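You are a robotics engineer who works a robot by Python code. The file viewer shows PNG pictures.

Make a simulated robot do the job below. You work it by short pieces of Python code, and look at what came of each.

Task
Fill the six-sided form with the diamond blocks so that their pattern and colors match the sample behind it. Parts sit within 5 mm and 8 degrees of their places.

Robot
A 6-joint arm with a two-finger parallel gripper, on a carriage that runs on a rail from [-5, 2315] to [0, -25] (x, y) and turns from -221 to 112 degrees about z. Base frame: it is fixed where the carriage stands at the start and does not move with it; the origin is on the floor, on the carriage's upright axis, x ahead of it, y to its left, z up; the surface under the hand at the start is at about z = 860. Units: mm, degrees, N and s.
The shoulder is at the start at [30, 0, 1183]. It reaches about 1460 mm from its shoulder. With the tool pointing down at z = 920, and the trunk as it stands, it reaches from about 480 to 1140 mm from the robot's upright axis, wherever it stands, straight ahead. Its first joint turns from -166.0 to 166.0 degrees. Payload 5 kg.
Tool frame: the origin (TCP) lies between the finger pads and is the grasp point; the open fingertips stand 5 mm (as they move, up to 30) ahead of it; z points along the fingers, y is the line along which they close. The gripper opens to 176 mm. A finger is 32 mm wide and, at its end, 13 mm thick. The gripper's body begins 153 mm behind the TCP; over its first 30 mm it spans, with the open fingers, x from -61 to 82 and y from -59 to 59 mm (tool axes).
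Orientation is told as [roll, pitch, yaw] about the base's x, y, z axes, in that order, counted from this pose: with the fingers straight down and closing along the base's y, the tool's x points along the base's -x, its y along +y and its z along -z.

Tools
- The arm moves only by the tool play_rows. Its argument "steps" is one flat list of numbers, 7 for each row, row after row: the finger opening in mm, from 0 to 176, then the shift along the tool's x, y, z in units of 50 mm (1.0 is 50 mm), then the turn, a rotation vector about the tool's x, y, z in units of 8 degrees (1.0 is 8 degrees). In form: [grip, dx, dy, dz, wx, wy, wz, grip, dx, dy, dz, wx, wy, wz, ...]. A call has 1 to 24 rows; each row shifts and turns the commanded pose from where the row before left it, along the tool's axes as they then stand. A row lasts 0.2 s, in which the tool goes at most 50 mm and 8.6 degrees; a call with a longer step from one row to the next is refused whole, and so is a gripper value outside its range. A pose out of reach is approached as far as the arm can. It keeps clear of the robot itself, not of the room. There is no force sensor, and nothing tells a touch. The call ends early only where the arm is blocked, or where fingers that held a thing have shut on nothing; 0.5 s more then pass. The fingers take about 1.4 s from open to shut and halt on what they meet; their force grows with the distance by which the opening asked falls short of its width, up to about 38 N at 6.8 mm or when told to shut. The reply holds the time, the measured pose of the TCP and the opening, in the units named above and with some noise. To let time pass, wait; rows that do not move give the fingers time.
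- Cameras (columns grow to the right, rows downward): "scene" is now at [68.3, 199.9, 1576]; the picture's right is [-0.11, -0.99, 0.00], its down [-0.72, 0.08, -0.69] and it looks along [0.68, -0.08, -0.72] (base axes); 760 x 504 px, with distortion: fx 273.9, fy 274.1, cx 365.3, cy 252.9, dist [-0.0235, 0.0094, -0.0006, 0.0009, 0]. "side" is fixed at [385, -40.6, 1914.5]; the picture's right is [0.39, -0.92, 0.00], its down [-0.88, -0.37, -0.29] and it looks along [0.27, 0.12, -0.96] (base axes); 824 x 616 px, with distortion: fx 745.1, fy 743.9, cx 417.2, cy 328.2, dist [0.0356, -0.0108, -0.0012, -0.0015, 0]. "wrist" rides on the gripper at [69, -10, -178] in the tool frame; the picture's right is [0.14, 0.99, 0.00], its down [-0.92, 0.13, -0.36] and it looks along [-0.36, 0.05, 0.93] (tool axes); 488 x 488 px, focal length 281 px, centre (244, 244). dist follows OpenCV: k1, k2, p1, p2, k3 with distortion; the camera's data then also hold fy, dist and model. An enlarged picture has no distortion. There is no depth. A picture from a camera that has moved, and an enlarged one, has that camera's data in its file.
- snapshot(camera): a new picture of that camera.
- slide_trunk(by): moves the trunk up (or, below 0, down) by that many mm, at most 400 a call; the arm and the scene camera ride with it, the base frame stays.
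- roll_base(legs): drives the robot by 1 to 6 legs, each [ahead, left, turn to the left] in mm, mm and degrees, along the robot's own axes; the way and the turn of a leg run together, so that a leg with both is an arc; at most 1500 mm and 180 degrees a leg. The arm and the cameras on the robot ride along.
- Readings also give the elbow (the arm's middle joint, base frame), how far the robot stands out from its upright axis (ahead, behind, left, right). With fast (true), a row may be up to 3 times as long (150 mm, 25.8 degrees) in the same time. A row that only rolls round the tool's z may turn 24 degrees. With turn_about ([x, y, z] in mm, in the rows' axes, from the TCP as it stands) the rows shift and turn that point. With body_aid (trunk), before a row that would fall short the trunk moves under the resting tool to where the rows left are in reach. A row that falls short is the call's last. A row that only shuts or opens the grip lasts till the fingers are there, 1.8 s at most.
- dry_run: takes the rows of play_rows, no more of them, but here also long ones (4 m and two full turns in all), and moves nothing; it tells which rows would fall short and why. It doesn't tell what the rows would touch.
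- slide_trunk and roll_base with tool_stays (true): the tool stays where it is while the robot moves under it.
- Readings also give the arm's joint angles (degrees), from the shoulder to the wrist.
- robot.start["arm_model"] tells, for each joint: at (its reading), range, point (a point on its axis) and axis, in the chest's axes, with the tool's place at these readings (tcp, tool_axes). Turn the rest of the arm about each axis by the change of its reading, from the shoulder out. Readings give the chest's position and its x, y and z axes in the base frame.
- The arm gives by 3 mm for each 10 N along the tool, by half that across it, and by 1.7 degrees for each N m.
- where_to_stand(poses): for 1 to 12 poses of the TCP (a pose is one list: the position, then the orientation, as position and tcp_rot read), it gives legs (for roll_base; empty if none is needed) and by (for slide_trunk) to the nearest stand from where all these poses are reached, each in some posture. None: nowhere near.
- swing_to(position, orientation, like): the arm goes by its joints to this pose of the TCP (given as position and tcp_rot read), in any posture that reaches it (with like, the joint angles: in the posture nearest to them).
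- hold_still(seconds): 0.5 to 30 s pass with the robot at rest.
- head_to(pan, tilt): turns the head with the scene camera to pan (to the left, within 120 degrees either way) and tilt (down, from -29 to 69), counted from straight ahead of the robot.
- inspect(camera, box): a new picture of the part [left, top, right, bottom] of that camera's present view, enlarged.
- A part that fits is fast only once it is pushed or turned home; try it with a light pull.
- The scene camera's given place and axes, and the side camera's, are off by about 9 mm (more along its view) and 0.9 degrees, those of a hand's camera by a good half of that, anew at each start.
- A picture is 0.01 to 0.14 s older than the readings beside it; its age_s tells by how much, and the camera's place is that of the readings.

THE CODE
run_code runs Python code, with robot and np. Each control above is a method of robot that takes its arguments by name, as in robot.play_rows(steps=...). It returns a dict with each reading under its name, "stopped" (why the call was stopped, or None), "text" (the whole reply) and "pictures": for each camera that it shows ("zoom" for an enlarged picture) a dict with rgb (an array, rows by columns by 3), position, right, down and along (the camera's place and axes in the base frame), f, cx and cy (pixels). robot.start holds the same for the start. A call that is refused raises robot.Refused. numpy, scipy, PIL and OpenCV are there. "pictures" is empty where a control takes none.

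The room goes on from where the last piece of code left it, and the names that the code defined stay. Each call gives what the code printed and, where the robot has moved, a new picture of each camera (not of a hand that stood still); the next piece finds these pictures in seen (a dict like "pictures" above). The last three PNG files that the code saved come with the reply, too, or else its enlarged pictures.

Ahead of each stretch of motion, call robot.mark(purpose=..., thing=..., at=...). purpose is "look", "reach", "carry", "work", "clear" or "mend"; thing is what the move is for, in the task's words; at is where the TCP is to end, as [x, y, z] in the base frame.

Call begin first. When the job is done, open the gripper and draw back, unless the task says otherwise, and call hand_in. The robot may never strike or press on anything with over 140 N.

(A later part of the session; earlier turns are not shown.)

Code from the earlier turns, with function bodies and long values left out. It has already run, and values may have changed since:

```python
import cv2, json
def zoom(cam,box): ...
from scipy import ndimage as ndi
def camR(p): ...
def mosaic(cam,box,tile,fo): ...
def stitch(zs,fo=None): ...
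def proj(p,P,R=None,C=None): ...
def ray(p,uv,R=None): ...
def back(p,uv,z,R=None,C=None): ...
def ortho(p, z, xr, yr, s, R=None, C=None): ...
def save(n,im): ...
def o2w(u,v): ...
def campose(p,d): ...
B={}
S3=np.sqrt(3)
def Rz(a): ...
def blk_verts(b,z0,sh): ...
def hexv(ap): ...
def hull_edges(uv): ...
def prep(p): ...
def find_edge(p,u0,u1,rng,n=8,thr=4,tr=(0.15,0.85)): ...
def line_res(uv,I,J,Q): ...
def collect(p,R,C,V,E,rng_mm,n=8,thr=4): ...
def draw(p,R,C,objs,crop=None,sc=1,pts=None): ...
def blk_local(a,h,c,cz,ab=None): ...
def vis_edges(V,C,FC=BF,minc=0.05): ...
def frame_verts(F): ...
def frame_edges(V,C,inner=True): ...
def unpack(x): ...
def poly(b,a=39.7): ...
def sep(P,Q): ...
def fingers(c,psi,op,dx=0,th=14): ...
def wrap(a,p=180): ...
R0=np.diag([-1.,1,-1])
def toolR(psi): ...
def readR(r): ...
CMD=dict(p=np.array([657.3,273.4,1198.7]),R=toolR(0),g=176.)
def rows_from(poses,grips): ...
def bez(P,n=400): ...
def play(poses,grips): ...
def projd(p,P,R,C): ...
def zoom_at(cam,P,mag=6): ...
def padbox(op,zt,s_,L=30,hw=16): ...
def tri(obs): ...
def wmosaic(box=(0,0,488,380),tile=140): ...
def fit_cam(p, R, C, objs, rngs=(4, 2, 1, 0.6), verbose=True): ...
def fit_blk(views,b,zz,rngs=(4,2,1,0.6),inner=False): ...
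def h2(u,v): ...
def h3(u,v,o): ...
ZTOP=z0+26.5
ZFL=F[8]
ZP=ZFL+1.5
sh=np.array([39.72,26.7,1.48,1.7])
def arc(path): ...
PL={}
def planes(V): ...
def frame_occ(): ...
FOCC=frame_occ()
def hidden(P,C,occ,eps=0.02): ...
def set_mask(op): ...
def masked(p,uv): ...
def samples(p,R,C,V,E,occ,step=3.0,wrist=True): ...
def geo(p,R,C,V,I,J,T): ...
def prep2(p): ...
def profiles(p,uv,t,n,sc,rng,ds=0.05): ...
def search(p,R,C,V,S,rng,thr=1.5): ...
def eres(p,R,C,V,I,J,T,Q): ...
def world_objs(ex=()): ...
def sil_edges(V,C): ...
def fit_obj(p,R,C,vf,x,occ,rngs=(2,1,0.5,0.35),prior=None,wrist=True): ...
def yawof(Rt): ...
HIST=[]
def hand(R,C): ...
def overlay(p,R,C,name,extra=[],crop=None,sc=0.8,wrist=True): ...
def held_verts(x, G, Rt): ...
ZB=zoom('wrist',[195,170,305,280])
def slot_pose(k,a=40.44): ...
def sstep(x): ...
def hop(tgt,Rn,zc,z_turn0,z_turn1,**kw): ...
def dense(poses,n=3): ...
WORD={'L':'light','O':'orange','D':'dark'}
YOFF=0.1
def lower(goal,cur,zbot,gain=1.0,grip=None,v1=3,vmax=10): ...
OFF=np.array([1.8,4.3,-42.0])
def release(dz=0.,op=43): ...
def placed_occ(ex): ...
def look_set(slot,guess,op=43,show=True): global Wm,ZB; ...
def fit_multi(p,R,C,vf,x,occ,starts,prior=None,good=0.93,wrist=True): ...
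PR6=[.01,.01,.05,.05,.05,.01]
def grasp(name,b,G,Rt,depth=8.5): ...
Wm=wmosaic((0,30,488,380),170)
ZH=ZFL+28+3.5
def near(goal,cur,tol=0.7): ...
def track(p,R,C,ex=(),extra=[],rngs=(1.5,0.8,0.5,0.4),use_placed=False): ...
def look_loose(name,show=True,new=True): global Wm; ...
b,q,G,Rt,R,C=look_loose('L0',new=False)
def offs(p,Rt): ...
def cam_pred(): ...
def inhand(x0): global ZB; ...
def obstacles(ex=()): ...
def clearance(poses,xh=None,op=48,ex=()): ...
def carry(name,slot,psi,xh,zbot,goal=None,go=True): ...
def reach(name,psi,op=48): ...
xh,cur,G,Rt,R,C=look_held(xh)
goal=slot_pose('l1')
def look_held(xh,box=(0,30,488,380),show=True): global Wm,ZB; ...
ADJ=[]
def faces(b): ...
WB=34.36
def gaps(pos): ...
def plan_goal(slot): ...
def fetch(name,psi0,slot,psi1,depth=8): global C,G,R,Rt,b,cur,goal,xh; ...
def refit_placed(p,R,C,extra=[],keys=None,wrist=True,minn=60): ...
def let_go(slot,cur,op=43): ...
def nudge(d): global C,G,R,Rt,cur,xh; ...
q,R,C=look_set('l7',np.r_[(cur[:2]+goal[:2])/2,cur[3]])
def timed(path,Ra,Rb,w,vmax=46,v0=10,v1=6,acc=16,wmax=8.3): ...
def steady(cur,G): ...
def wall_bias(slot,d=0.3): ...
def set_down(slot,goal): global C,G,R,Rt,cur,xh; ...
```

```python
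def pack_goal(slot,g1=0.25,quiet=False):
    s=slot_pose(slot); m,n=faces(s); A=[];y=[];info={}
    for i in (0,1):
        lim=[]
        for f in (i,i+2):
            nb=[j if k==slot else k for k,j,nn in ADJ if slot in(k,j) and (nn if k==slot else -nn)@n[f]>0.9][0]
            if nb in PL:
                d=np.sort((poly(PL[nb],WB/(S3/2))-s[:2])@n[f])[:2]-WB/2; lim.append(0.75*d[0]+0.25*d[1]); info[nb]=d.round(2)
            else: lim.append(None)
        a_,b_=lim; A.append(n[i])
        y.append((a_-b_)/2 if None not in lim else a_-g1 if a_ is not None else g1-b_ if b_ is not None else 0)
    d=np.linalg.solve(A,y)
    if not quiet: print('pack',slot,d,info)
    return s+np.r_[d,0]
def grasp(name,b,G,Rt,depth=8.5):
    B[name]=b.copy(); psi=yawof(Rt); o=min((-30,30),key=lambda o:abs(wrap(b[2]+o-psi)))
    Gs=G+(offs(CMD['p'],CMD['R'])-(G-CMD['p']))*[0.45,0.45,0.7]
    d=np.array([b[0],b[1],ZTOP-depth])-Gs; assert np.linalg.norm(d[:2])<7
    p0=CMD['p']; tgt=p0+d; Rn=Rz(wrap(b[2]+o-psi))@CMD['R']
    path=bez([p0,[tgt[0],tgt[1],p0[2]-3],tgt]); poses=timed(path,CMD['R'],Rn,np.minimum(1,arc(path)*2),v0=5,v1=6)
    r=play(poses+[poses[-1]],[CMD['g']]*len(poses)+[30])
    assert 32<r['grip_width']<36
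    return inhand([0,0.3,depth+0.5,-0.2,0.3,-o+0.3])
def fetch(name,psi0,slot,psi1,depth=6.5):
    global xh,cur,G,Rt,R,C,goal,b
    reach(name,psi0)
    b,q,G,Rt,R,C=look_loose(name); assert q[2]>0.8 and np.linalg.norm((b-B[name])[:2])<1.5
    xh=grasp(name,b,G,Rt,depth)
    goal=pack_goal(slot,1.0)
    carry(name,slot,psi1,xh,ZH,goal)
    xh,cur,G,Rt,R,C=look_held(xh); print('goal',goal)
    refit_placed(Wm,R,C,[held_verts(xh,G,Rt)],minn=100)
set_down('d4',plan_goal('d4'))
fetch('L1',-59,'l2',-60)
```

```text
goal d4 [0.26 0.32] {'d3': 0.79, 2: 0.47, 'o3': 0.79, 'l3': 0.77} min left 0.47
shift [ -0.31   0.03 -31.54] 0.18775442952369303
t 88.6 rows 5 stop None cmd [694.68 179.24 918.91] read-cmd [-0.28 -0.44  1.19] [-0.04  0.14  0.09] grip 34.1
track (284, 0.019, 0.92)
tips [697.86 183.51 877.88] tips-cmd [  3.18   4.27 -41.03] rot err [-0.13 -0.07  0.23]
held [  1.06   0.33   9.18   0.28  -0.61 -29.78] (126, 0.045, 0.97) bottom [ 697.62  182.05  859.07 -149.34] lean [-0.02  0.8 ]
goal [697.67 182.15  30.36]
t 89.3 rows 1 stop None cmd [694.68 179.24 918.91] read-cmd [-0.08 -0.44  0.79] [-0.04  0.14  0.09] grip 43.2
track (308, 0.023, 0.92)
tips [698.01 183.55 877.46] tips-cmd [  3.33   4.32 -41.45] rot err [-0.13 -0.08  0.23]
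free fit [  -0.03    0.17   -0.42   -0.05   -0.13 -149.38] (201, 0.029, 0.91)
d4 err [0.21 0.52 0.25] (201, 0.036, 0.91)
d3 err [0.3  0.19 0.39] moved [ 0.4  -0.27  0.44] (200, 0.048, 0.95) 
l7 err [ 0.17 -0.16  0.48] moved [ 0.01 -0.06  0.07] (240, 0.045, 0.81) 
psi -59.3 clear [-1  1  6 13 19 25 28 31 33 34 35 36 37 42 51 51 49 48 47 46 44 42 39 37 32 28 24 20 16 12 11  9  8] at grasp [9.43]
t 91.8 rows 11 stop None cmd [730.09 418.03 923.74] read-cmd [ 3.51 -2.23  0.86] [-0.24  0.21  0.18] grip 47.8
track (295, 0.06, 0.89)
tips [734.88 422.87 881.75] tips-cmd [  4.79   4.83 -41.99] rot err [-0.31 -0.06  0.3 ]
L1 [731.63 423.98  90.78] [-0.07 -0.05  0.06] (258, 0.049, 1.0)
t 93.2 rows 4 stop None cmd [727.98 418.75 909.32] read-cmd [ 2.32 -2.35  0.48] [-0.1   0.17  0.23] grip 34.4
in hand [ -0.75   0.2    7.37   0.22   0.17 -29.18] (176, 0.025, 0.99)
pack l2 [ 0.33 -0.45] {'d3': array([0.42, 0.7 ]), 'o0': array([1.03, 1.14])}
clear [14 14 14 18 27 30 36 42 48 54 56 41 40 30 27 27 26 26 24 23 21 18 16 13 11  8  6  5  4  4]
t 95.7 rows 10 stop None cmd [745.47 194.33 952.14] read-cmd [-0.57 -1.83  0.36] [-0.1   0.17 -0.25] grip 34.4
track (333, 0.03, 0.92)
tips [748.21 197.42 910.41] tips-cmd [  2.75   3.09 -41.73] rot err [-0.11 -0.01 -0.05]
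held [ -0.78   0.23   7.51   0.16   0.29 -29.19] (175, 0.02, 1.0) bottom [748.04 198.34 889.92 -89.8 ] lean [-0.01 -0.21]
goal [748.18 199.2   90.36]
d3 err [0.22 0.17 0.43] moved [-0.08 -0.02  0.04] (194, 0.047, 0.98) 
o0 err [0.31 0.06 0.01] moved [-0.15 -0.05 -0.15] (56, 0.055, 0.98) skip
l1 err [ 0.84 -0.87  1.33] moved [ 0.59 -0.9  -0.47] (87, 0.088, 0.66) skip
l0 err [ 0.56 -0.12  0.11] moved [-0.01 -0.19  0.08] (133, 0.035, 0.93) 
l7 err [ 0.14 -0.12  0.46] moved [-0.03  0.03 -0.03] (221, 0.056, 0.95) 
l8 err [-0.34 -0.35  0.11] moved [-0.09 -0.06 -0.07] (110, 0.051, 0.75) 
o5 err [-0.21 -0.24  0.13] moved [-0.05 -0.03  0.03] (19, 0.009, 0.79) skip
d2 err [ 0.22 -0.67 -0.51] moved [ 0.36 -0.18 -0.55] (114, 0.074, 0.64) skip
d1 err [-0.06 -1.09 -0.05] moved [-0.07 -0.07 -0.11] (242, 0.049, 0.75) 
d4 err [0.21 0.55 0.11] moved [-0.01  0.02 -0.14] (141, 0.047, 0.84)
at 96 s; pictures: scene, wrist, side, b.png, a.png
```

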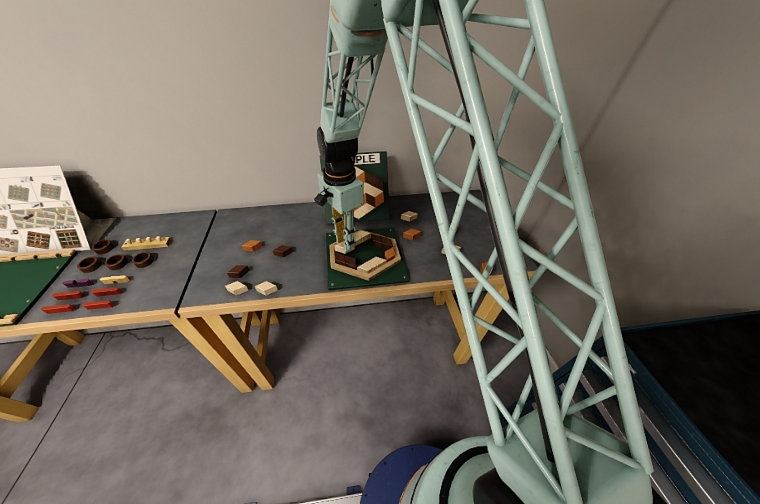

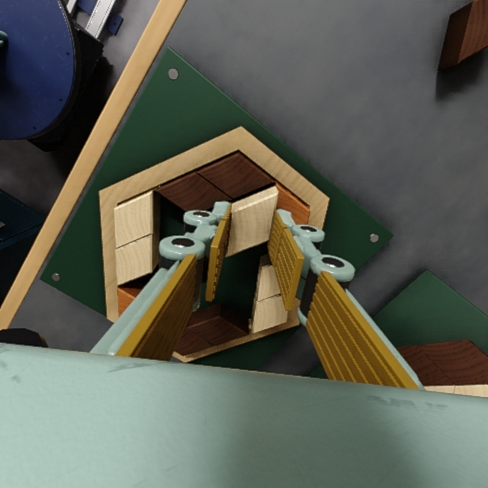

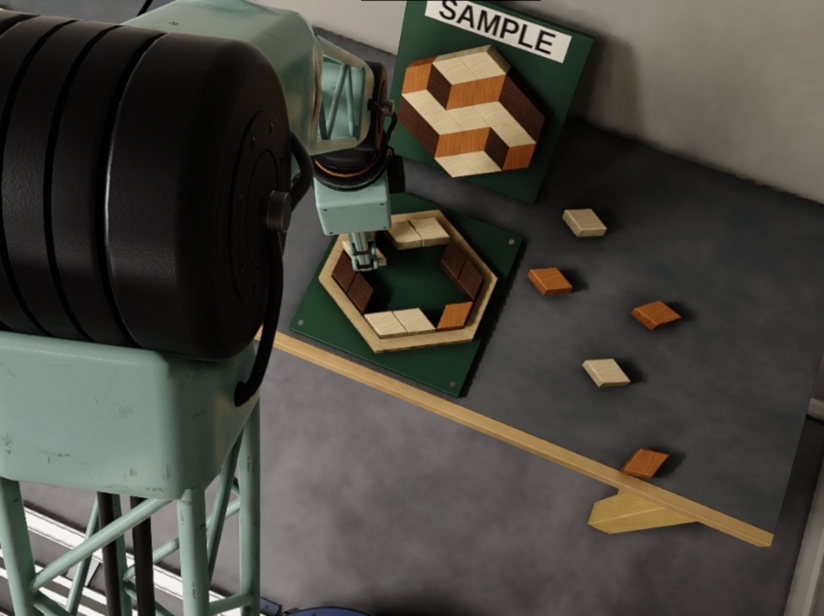

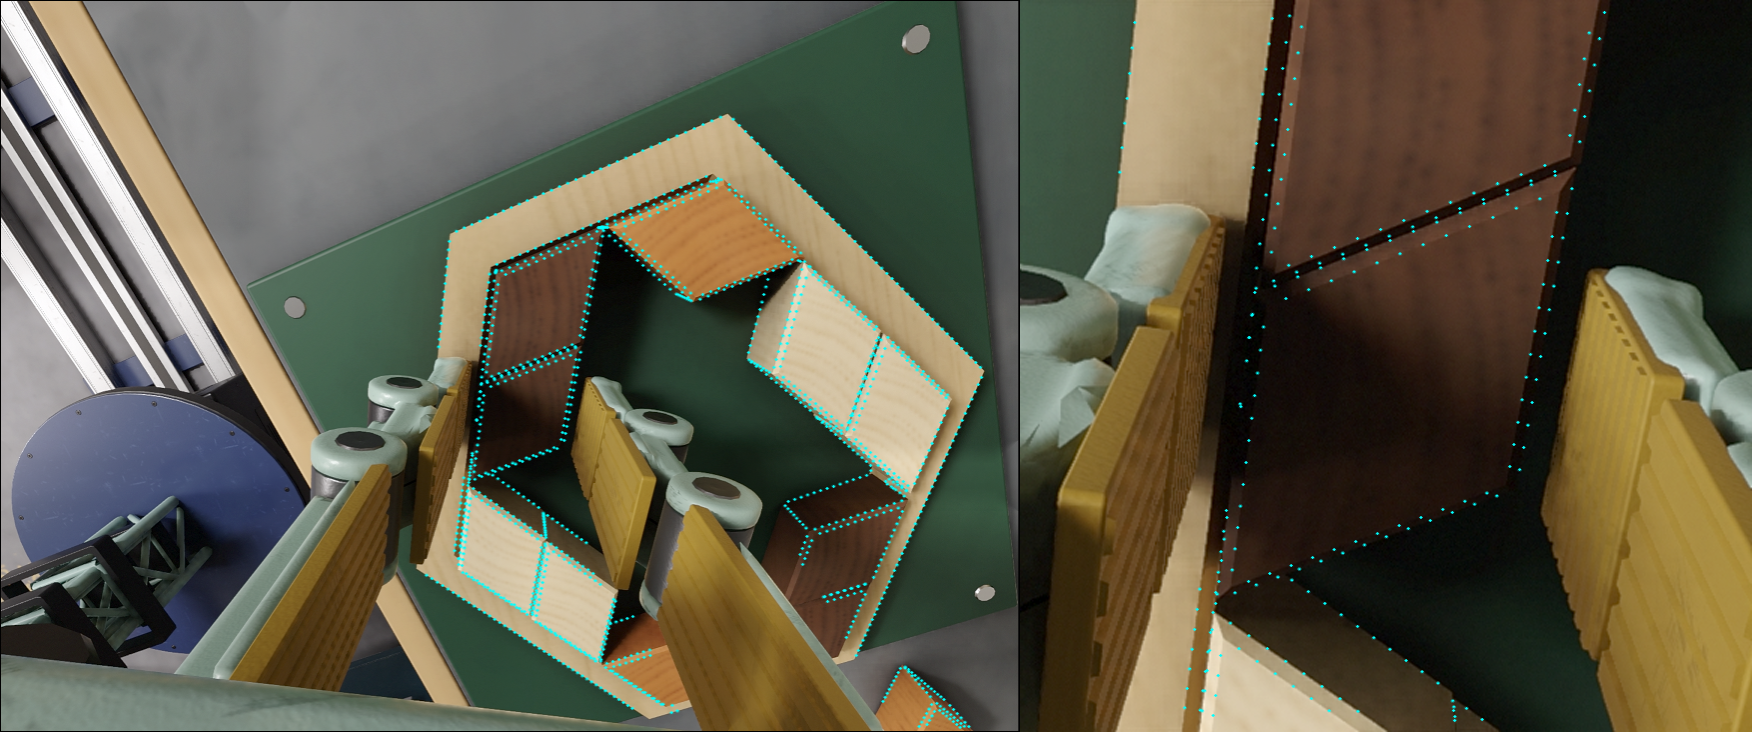

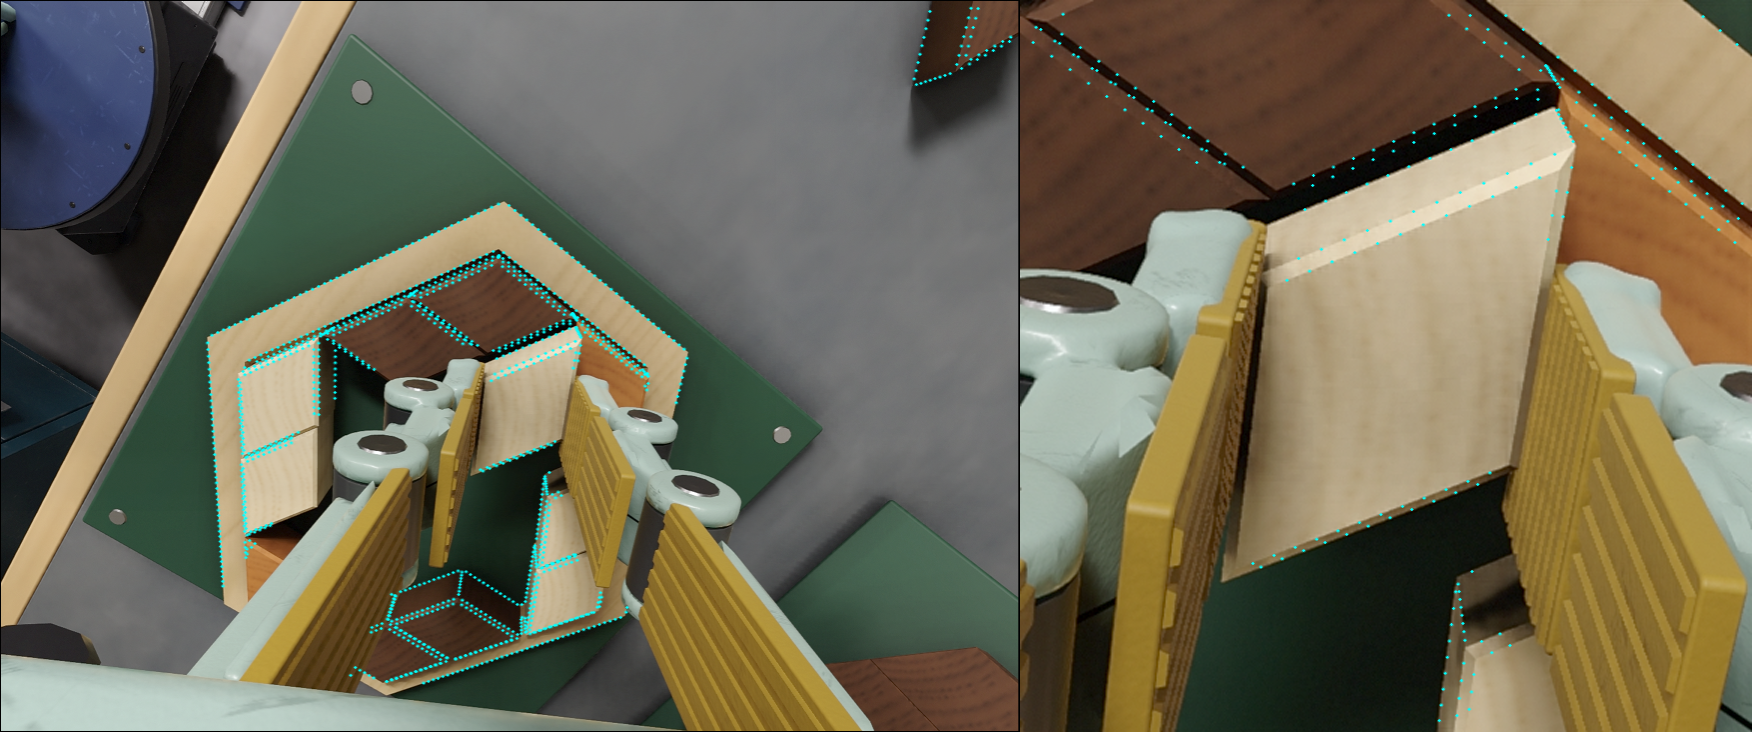

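```python
def insert(slot,g0=0.9,g1=0.15,tipgap=1.3):
    global xh,cur,G,Rt,R,C,goal
    c=steady(cur,G); ga=pack_goal(slot,g0,True); goal=pack_goal(slot,g1)
    dz=(ZFL+28+tipgap)-(G[2]+c[2]-cur[2]); da=(ga-c[:3])[:2]*0.95; db=(goal-ga)[:2]
    zz=np.linspace(0,dz,300); w=1-(1-np.clip(-zz/3.5,0,1))**2; w2=sstep((-zz-9)/(-dz-9))
    path=CMD['p']+np.c_[w[:,None]*da+w2[:,None]*db,zz]; print('shift',da,db,round(dz,2))
    play(timed(path,CMD['R'],Rz(wrap(goal[2]-cur[3]))@CMD['R'],w,vmax=8,v0=2.5,v1=5,acc=3),CMD['g'])
    xh,cur,G,Rt,R,C=look_held(xh); print('goal',goal)
insert('l2')
z=zoom_at('scene',G,9); save('b.png',cv2.resize(z['rgb'][100:400,200:560],None,fx=3,fy=3,interpolation=cv2.INTER_CUBIC))
```

```text
pack l2 [0.28 1.31] {'d3': array([0.48, 0.78]), 'o0': array([1.03, 1.14])}
shift [0.06 0.81] [-0.01  1.5 ] -22.87
t 96.8 rows 5 stop None cmd [745.52 196.64 929.26] read-cmd [ 1.38 -0.84  2.34] [-0.12 -0.19  0.09] grip 34.4
track (273, 0.07, 0.82)
tips [748.6  200.14 888.94] tips-cmd [  3.08   3.5  -40.33] rot err [0.3  0.36 0.2 ]
held [ -0.66   0.27   7.01   0.69  -0.17 -29.21] (150, 0.035, 1.0) bottom [748.7  201.06 867.95 -89.41] lean [-0.32 -0.5 ]
goal [748.13 200.96  90.36]
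at 97 s; pictures: scene, wrist, side, a.png, b.png
```

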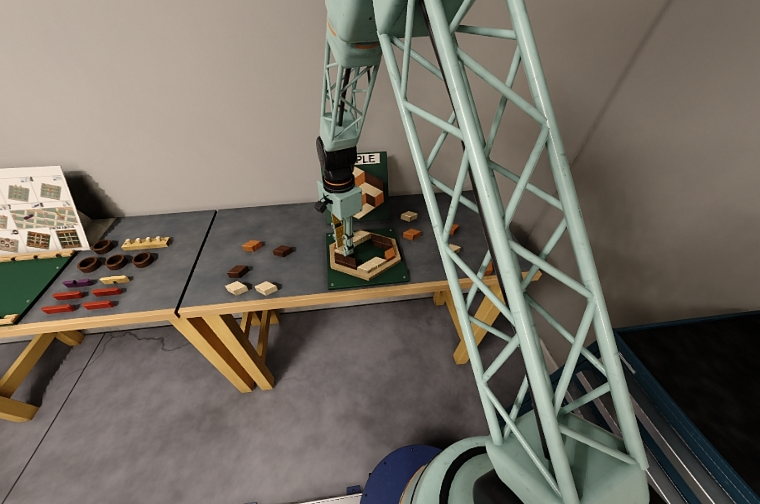

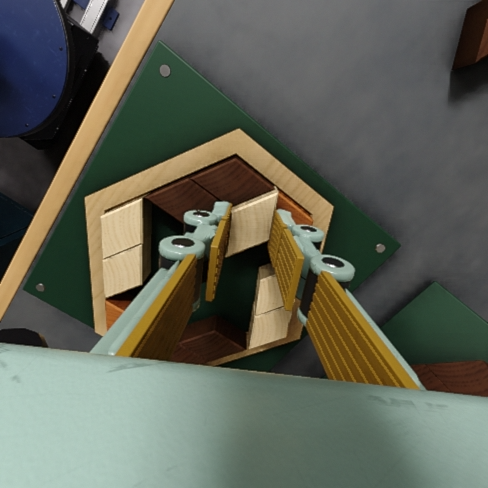

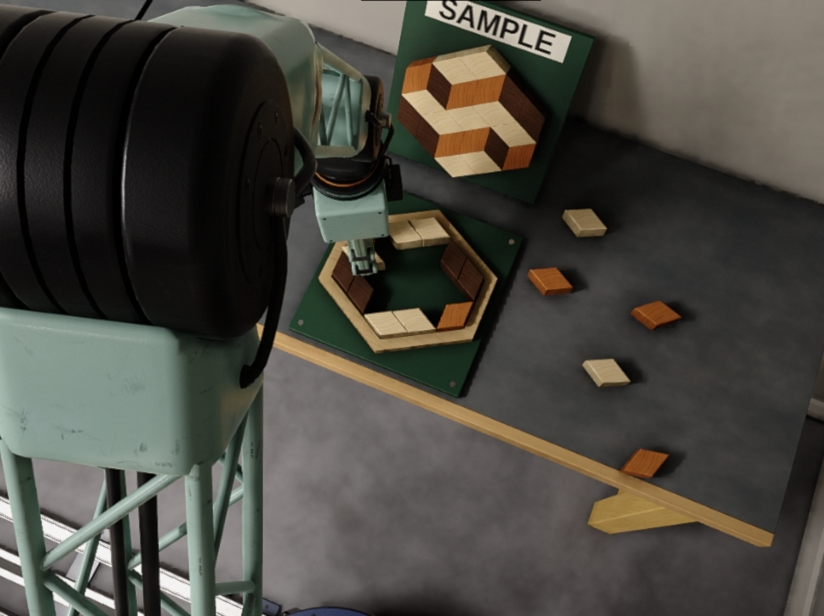

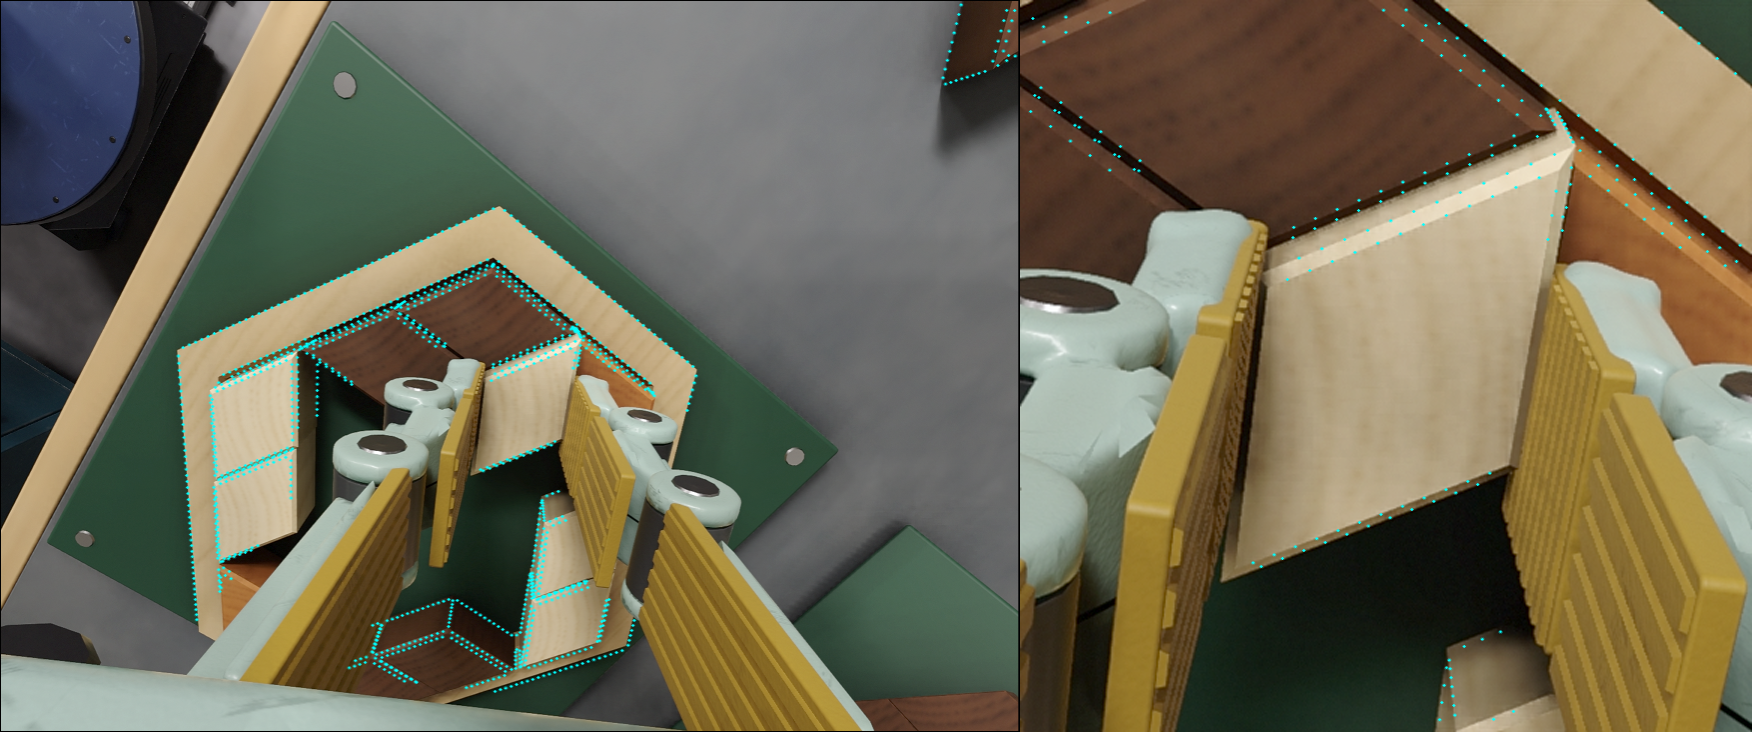

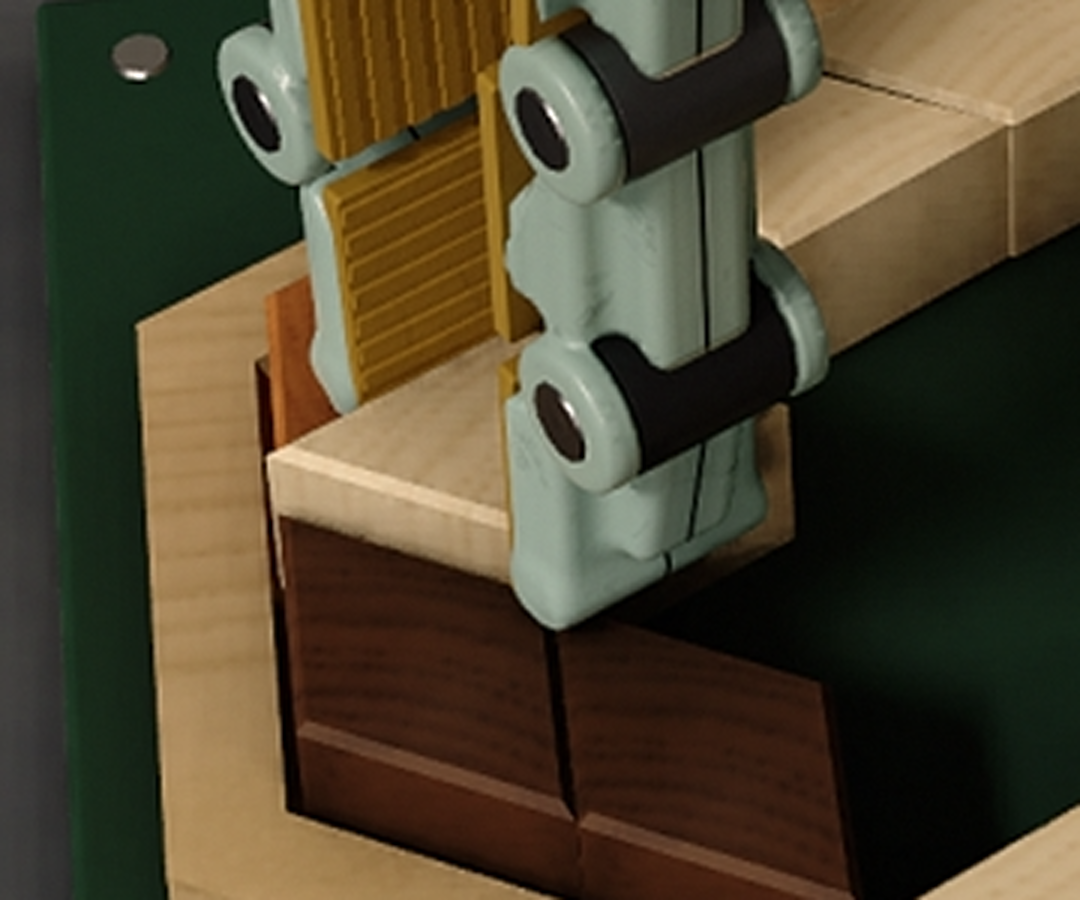

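```python
_track=track
def track(p,R,C,ex=(),extra=[]):
    best=None
    for dz in (0,1,-1):
        R1_,C1_,q=_track(p,R,C+[0,0,dz],ex,extra,rngs=(2.2,1.4,0.8,0.5,0.4),use_placed=True)
        if best is None or q[0]*q[2]>best[2][0]*best[2][2]: best=(R1_,C1_,q)
        if q[2]>0.86: break
    return best
HIST.pop(); set_mask(34)
R,C,q=track(Wm,*cam_pred(),extra=[held_verts(xh,G,Rt)]); print(q); G,Rt=hand(R,C); print(held_verts(xh,G,Rt)[:4].mean(0))
def look_set(slot,guess,op=43,show=True):
    global Wm,ZB
    set_mask(op); PL[slot]=np.array(guess,float)
    Wm=wmosaic((0,30,488,380)); R,C,q=track(Wm,*cam_pred(),ex=(slot,)); print('track',q); G,Rt=hand(R,C)
    ZB=zoom('wrist',[195,170,305,280]); set_mask(op+4)
    b,q=fit_multi(ZB,R,C,lambda x:blk_verts(x,ZP,sh),guess,placed_occ(slot),[(0,0,0),(.8,0,0),(-.8,0,0),(0,.8,0),(0,-.8,0),(0,0,1.5),(0,0,-1.5),(1.6,0,0),(-1.6,0,0),(0,1.6,0),(0,-1.6,0)],good=0.88); PL[slot]=b
    Gz=np.r_[b[:2],ZFL+28]
    x6,q6=fit_obj(ZB,R,C,lambda x:held_verts(x,Gz,R0),[0,0,0,0,0,b[2]],placed_occ(slot),rngs=(0.6,0.35),prior=PR6); print('free fit',x6,q6)
    e=b-slot_pose(slot); e[2]=wrap(e[2]); print(slot,'err',e,q); set_mask(op)
    if show: save('b.png',np.hstack([cv2.resize(overlay(Wm,R,C,None,[],None,0.6),(1020,732)),overlay(ZB,R,C,None,[],None,1.5)]))
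    assert abs(x6[2])<1.2
    return q,R,C
let_go('l2',cur)
```

```text
(594, 0.036, 0.93)
tips [748.36 200.34 889.27] tips-cmd [  2.84   3.69 -39.99] rot err [-0.2  -0.36  0.23]
[748.7  201.07 869.78]
t 97.6 rows 1 stop None cmd [745.52 196.64 929.26] read-cmd [0.38 0.46 0.94] [-0.09 -0.05  0.09] grip 43.2
track (598, 0.043, 0.92)
tips [748.47 201.65 887.48] tips-cmd [  2.95   5.01 -41.78] rot err [-0.08 -0.23  0.26]
free fit [ -0.04   0.04   0.14  -0.7    0.23 -89.84] (210, 0.051, 0.7)
l2 err [0.35 1.33 0.06] (209, 0.055, 0.71)
d3 err [-0.06  0.26  0.25] moved [-0.28  0.09 -0.18] (177, 0.053, 0.79) 
o0 err [0.39 0.16 0.13] moved [-0.07  0.05 -0.03] (74, 0.05, 0.97) 
l1 err [ 0.24 -0.1   1.81] moved [-0.02 -0.12  0.02] (120, 0.036, 0.85) 
d4 err [ 0.27  0.54 -0.01] moved [ 0.06 -0.01 -0.12] (115, 0.047, 0.87)
at 98 s; pictures: scene, wrist, side, b.png
```

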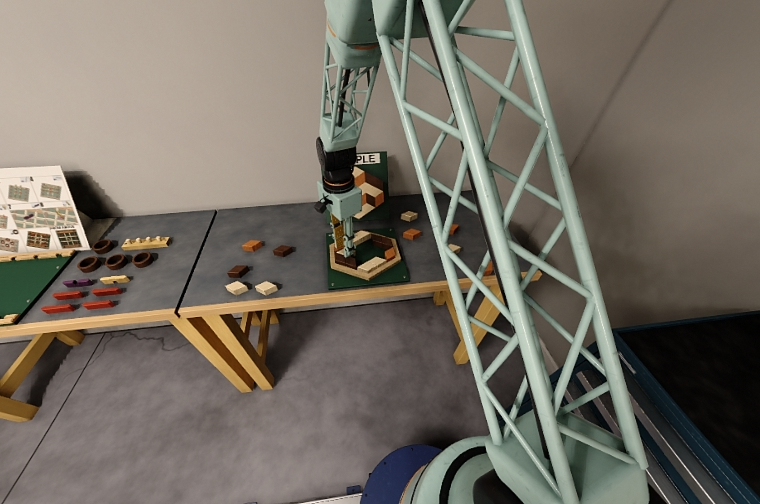

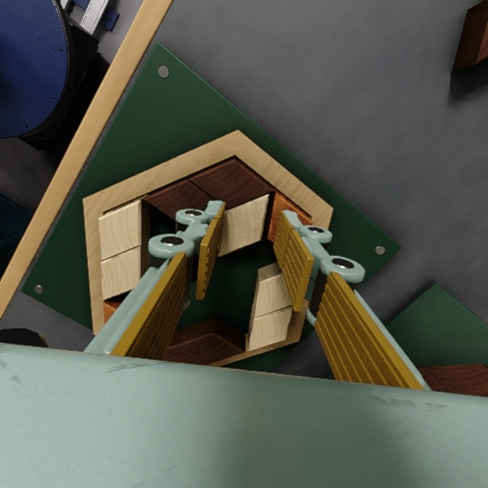

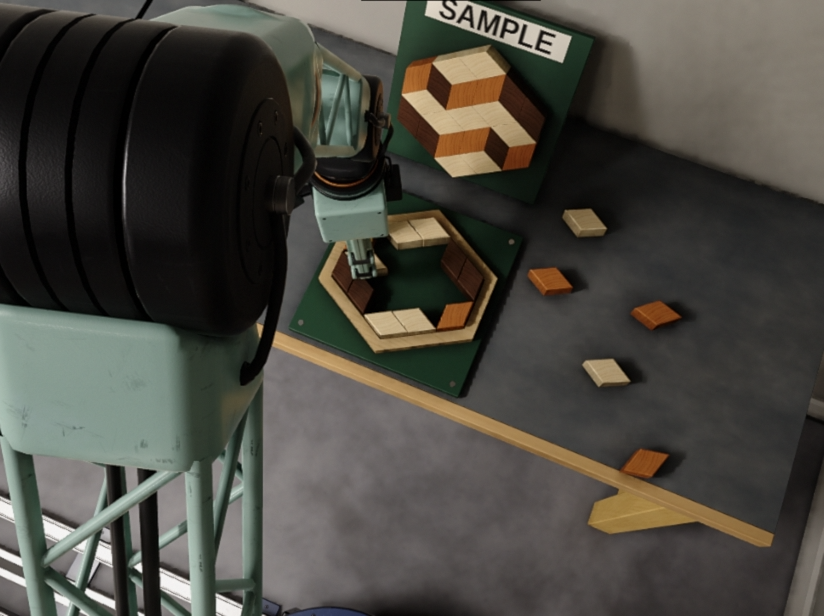

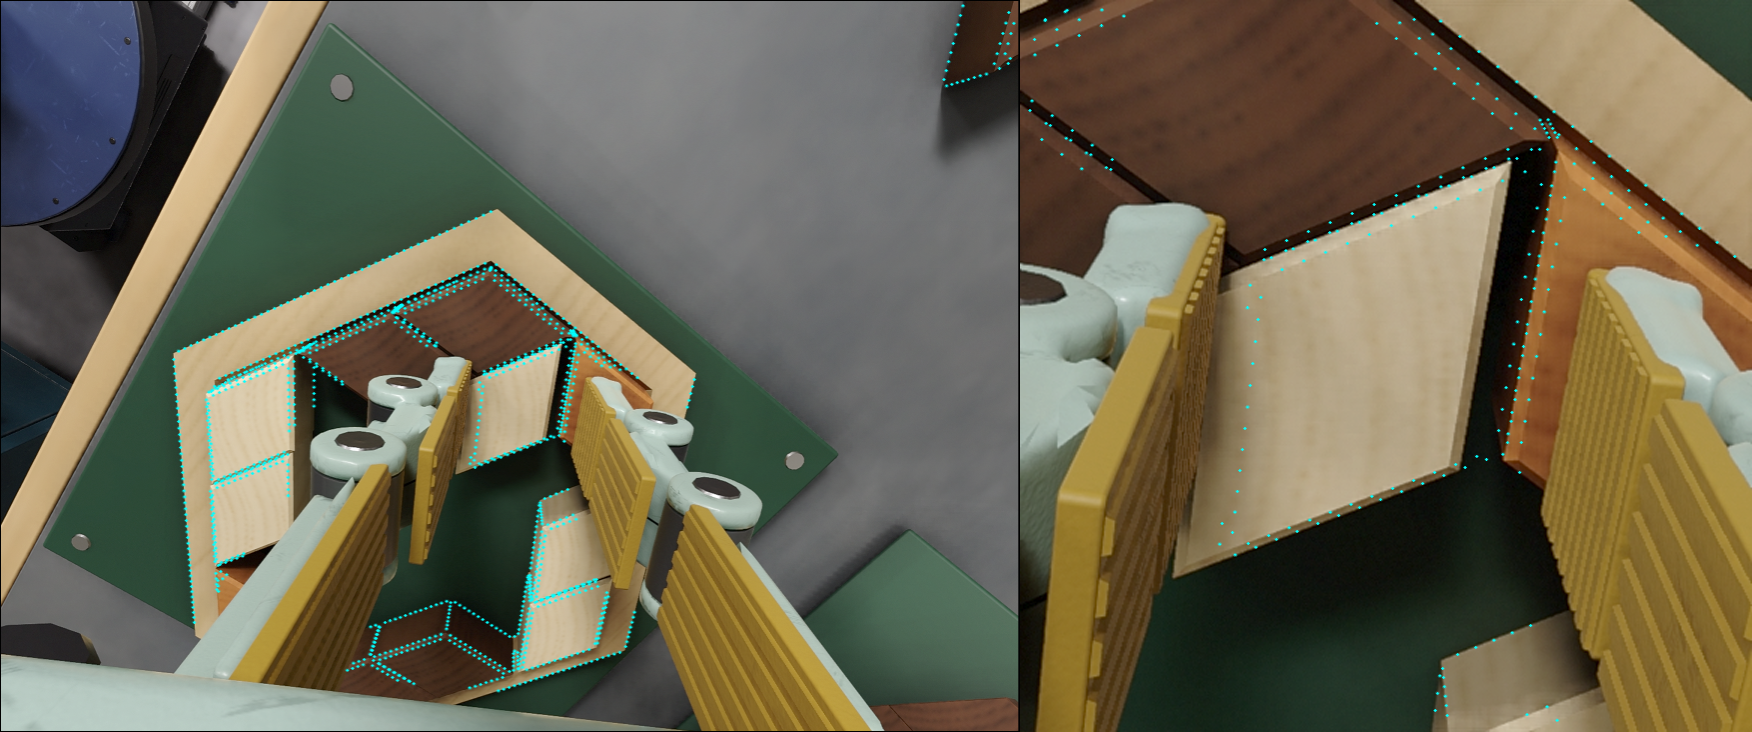

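```python
def grid_fit(p,R,C,k,guess,rad=8,wrist=True,extra=[]):
    occ=FOCC+[planes(V) for V in extra]+[planes(blk_verts(b,ZP-0.5,sh)) for j,b in PL.items() if j!=k]; cand=[]
    for da in (-4.5,-3,-1.5,0,1.5,3,4.5):
        x0=np.array(guess,float)+[0,0,da]; V=blk_verts(x0,ZP,sh); S=samples(p,R,C,V,[e for e in vis_edges(V,C) if min(e)>=4],occ,2,wrist)
        uv,t,n,sc=geo(p,R,C,V,*S); ss,m=profiles(p,uv,t,n,sc,rad*1.5,0.1); m=ndi.gaussian_filter1d(np.sqrt(m),2,axis=1)
        A=np.stack([((geo(p,R,C,V+d,*S)[0]-uv)*n).sum(1)/sc for d in np.eye(3)[:2]],1)
        g=np.array(np.meshgrid(*[np.arange(-rad,rad+.1,0.25)]*2)).reshape(2,-1).T
        s=np.take_along_axis(m,np.round((A@g.T-ss[0])/0.1).astype(int).clip(0,len(ss)-1),1).mean(0)
        for _ in range(3):
            i=s.argmax(); cand.append((s[i],(g[i,0],g[i,1],da))); s[np.linalg.norm(g-g[i],axis=1)<0.9]=0
    cand.sort(reverse=True)
    return fit_multi(p,R,C,lambda x:blk_verts(x,ZP,sh),guess,occ,[c[1] for c in cand[:6]],good=0.9,wrist=wrist)
set_mask(43); Wm=wmosaic((0,30,488,380)); R,C,q=track(Wm,*cam_pred(),ex=('l2',)); print(q); HIST.pop(); G,Rt=hand(R,C)
ZB=zoom('wrist',[190,170,300,280]); set_mask(47)
b,q=grid_fit(ZB,R,C,'l2',PL['l2']); print(b-slot_pose('l2'),q); PL['l2']=b
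print(fit_obj(ZB,R,C,lambda x:held_verts(x,np.r_[b[:2],ZFL+28],R0),[0,0,0,0,0,b[2]],placed_occ('l2'),rngs=(0.6,0.35),prior=PR6))
refit_placed(Wm,R,C,keys=['d3','d4','o0'])
overlay(ZB,R,C,'a.png',sc=2); pack_goal('l3',1.0)
```

```text
(598, 0.039, 0.93)
tips [748.47 201.66 887.44] tips-cmd [  2.95   5.02 -41.82] rot err [-0.1  -0.23  0.26]
[  -2.72   -4.02 -180.04] (150, 0.064, 0.99)
(array([ -0.08,   0.02,   0.24,   0.6 ,  -0.72, -89.6 ]), (150, 0.056, 0.99))
d3 err [-0.07  0.27  0.25] moved [-0.01  0.01  0.  ] (178, 0.055, 0.78) 
d4 err [0.26 0.55 0.02] moved [-0.02  0.02  0.03] (113, 0.05, 0.78) 
o0 err [0.42 0.18 0.17] moved [0.03 0.02 0.04] (129, 0.058, 0.95) 
pack l3 [-2.53 -5.04] {'d4': array([0.71, 0.72]), 'l2': array([-3.74, -3.71])}
at 98 s; pictures: a.png
```

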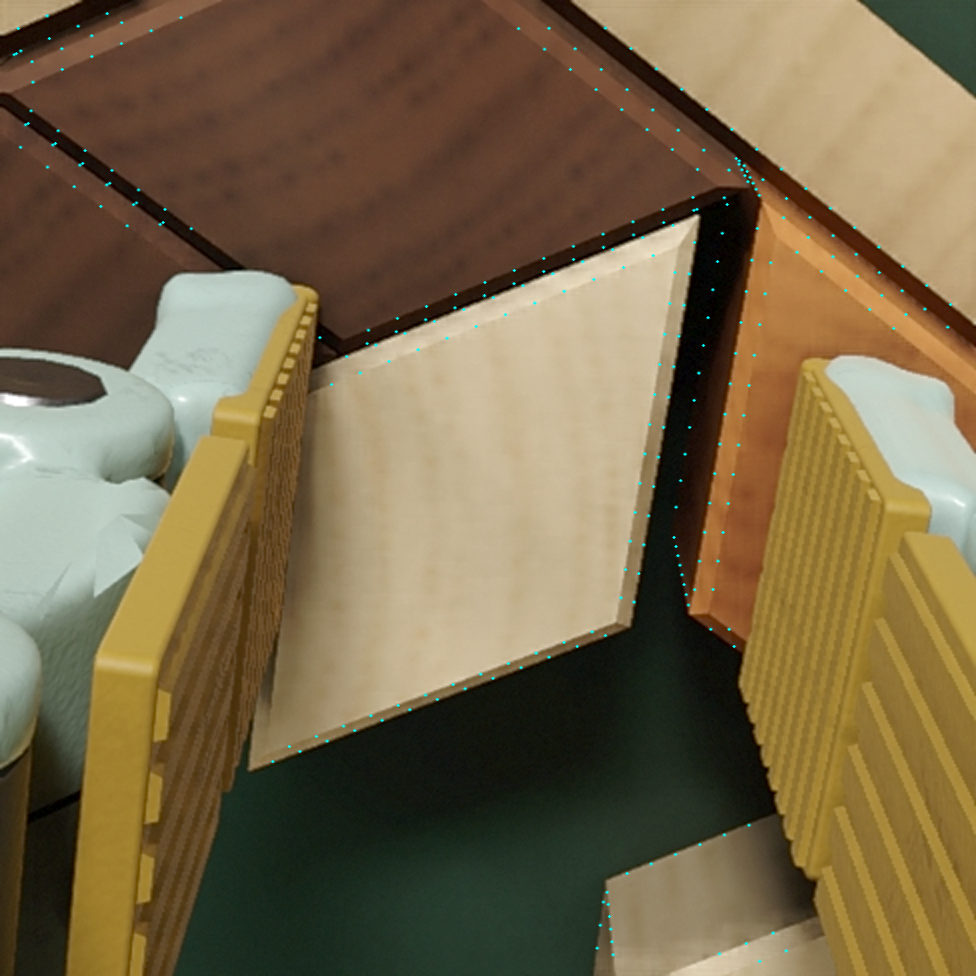

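```python
def reach(name,psi,op=48,dx=0):
    b=B[name]; o=min((-30,30),key=lambda o:abs(wrap(b[2]+o-psi))); psi=psi+wrap(b[2]+o-psi)
    tgt=np.array([b[0],b[1],ZTOP+8])+Rz(psi)[:,0]*dx; tgt=tgt-offs(tgt,toolR(psi))
    z_free=ZFL+28+4-OFF[2]
    poses=hop(tgt,toolR(psi-YOFF),z_free+42,max(z_free,CMD['p'][2]+5),tgt[2]+2)
    cl=clearance(dense(poses),None,op); cg=clearance([(tgt-[0,0,18],poses[-1][1])],None,op,ex=(name,)); print('psi',round(psi,1),'clear',cl.round(0).astype(int),'at grasp',cg)
    assert cl[6:].min()>4 and cg[0]>4
    robot.mark(purpose='reach',thing=WORD[name[0]]+' diamond block',at=[float(v) for v in tgt-[0,0,15]])
    return play(poses,[CMD['g']]*3+[op]*(len(poses)-3))
fetch('L3',-64,'l3',-60,depth=6)
```

```text
psi -64.0 clear [ 6 11 16 21 25 30 32 34 36 36 37 45 52 52 66 75 61 48 46 45 43 41 38 36 32 28 24 20 16 12 11  9  8] at grasp [36.07]
t 100.1 rows 11 stop None cmd [632.76 458.59 923.44] read-cmd [ 0.04 -0.59  0.36] [-0.23 -0.22 -0.28] grip 48.6
track (273, 0.053, 0.9)
tips [634.19 464.68 881.18] tips-cmd [  1.44   6.08 -42.26] rot err [-0.16 -0.48 -0.03]
L3 [634.34 464.2   85.99] [0.01 0.04 0.02] (258, 0.041, 1.0)
t 101.6 rows 3 stop None cmd [632.86 458.31 909.81] read-cmd [-0.26  1.19  0.79] [-0.23 -0.22  0.18] grip 34.2
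in hand [  0.45   0.25   5.92  -0.07   0.39 -29.99] (174, 0.019, 0.98)
pack l3 [-2.53 -5.04] {'d4': array([0.71, 0.72]), 'l2': array([-3.74, -3.71])}
clear [17 17 17 18 21 25 36 99 99 99 99 99 99 53 40 40 36 27 27 27 27 26 25 24 23 21 20 17 15 13 10  8  6  5  4  4]
t 104.4 rows 12 stop None cmd [722.04 156.04 953.47] read-cmd [0.86 0.46 0.03] [-0.22 -0.01 -0.25] grip 34.2
track (644, 0.039, 0.93)
tips [725.42 159.72 911.2 ] tips-cmd [  3.38   3.68 -42.27] rot err [-0.26 -0.23 -0.09]
held [  0.47   0.25   5.88  -0.25   0.44 -29.97] (174, 0.016, 0.99) bottom [725.75 159.46 889.09 -89.8 ] lean [0.21 0.01]
goal [725.32 159.46  90.36]
d3 err [-0.06  0.29  0.29] moved [0.01 0.02 0.04] (200, 0.067, 0.76) 
o0 err [0.41 0.15 0.05] moved [-0.01 -0.03 -0.12] (219, 0.04, 0.97) 
l1 err [-0.38  0.07  0.5 ] moved [-0.62  0.17 -1.31] (21, 0.059, 0.52) skip
l0 err [ 0.56 -0.09  0.26] moved [-0.    0.03  0.15] (24, 0.029, 1.0) skip
l7 err [ 0.16 -0.14  0.38] moved [ 0.02 -0.02 -0.07] (161, 0.054, 0.96) 
o5 err [-0.11 -0.87  0.09] moved [ 0.05 -0.67 -0.01] (19, 0.098, 0.37) skip
d2 err [-0.22 -0.67 -0.1 ] moved [-0.08 -0.19 -0.14] (200, 0.031, 0.78) 
d1 err [ 0.01 -1.05 -0.15] moved [ 0.06  0.04 -0.1 ] (265, 0.058, 0.77) 
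d4 err [0.2  0.57 0.22] moved [-0.06  0.01  0.19] (198, 0.026, 0.9) 
l2 err [-2.7  -3.9  -0.06] moved [ 0.02  0.13 -0.02] (107, 0.074, 0.93)
at 104 s; pictures: scene, wrist, side, a.png
```

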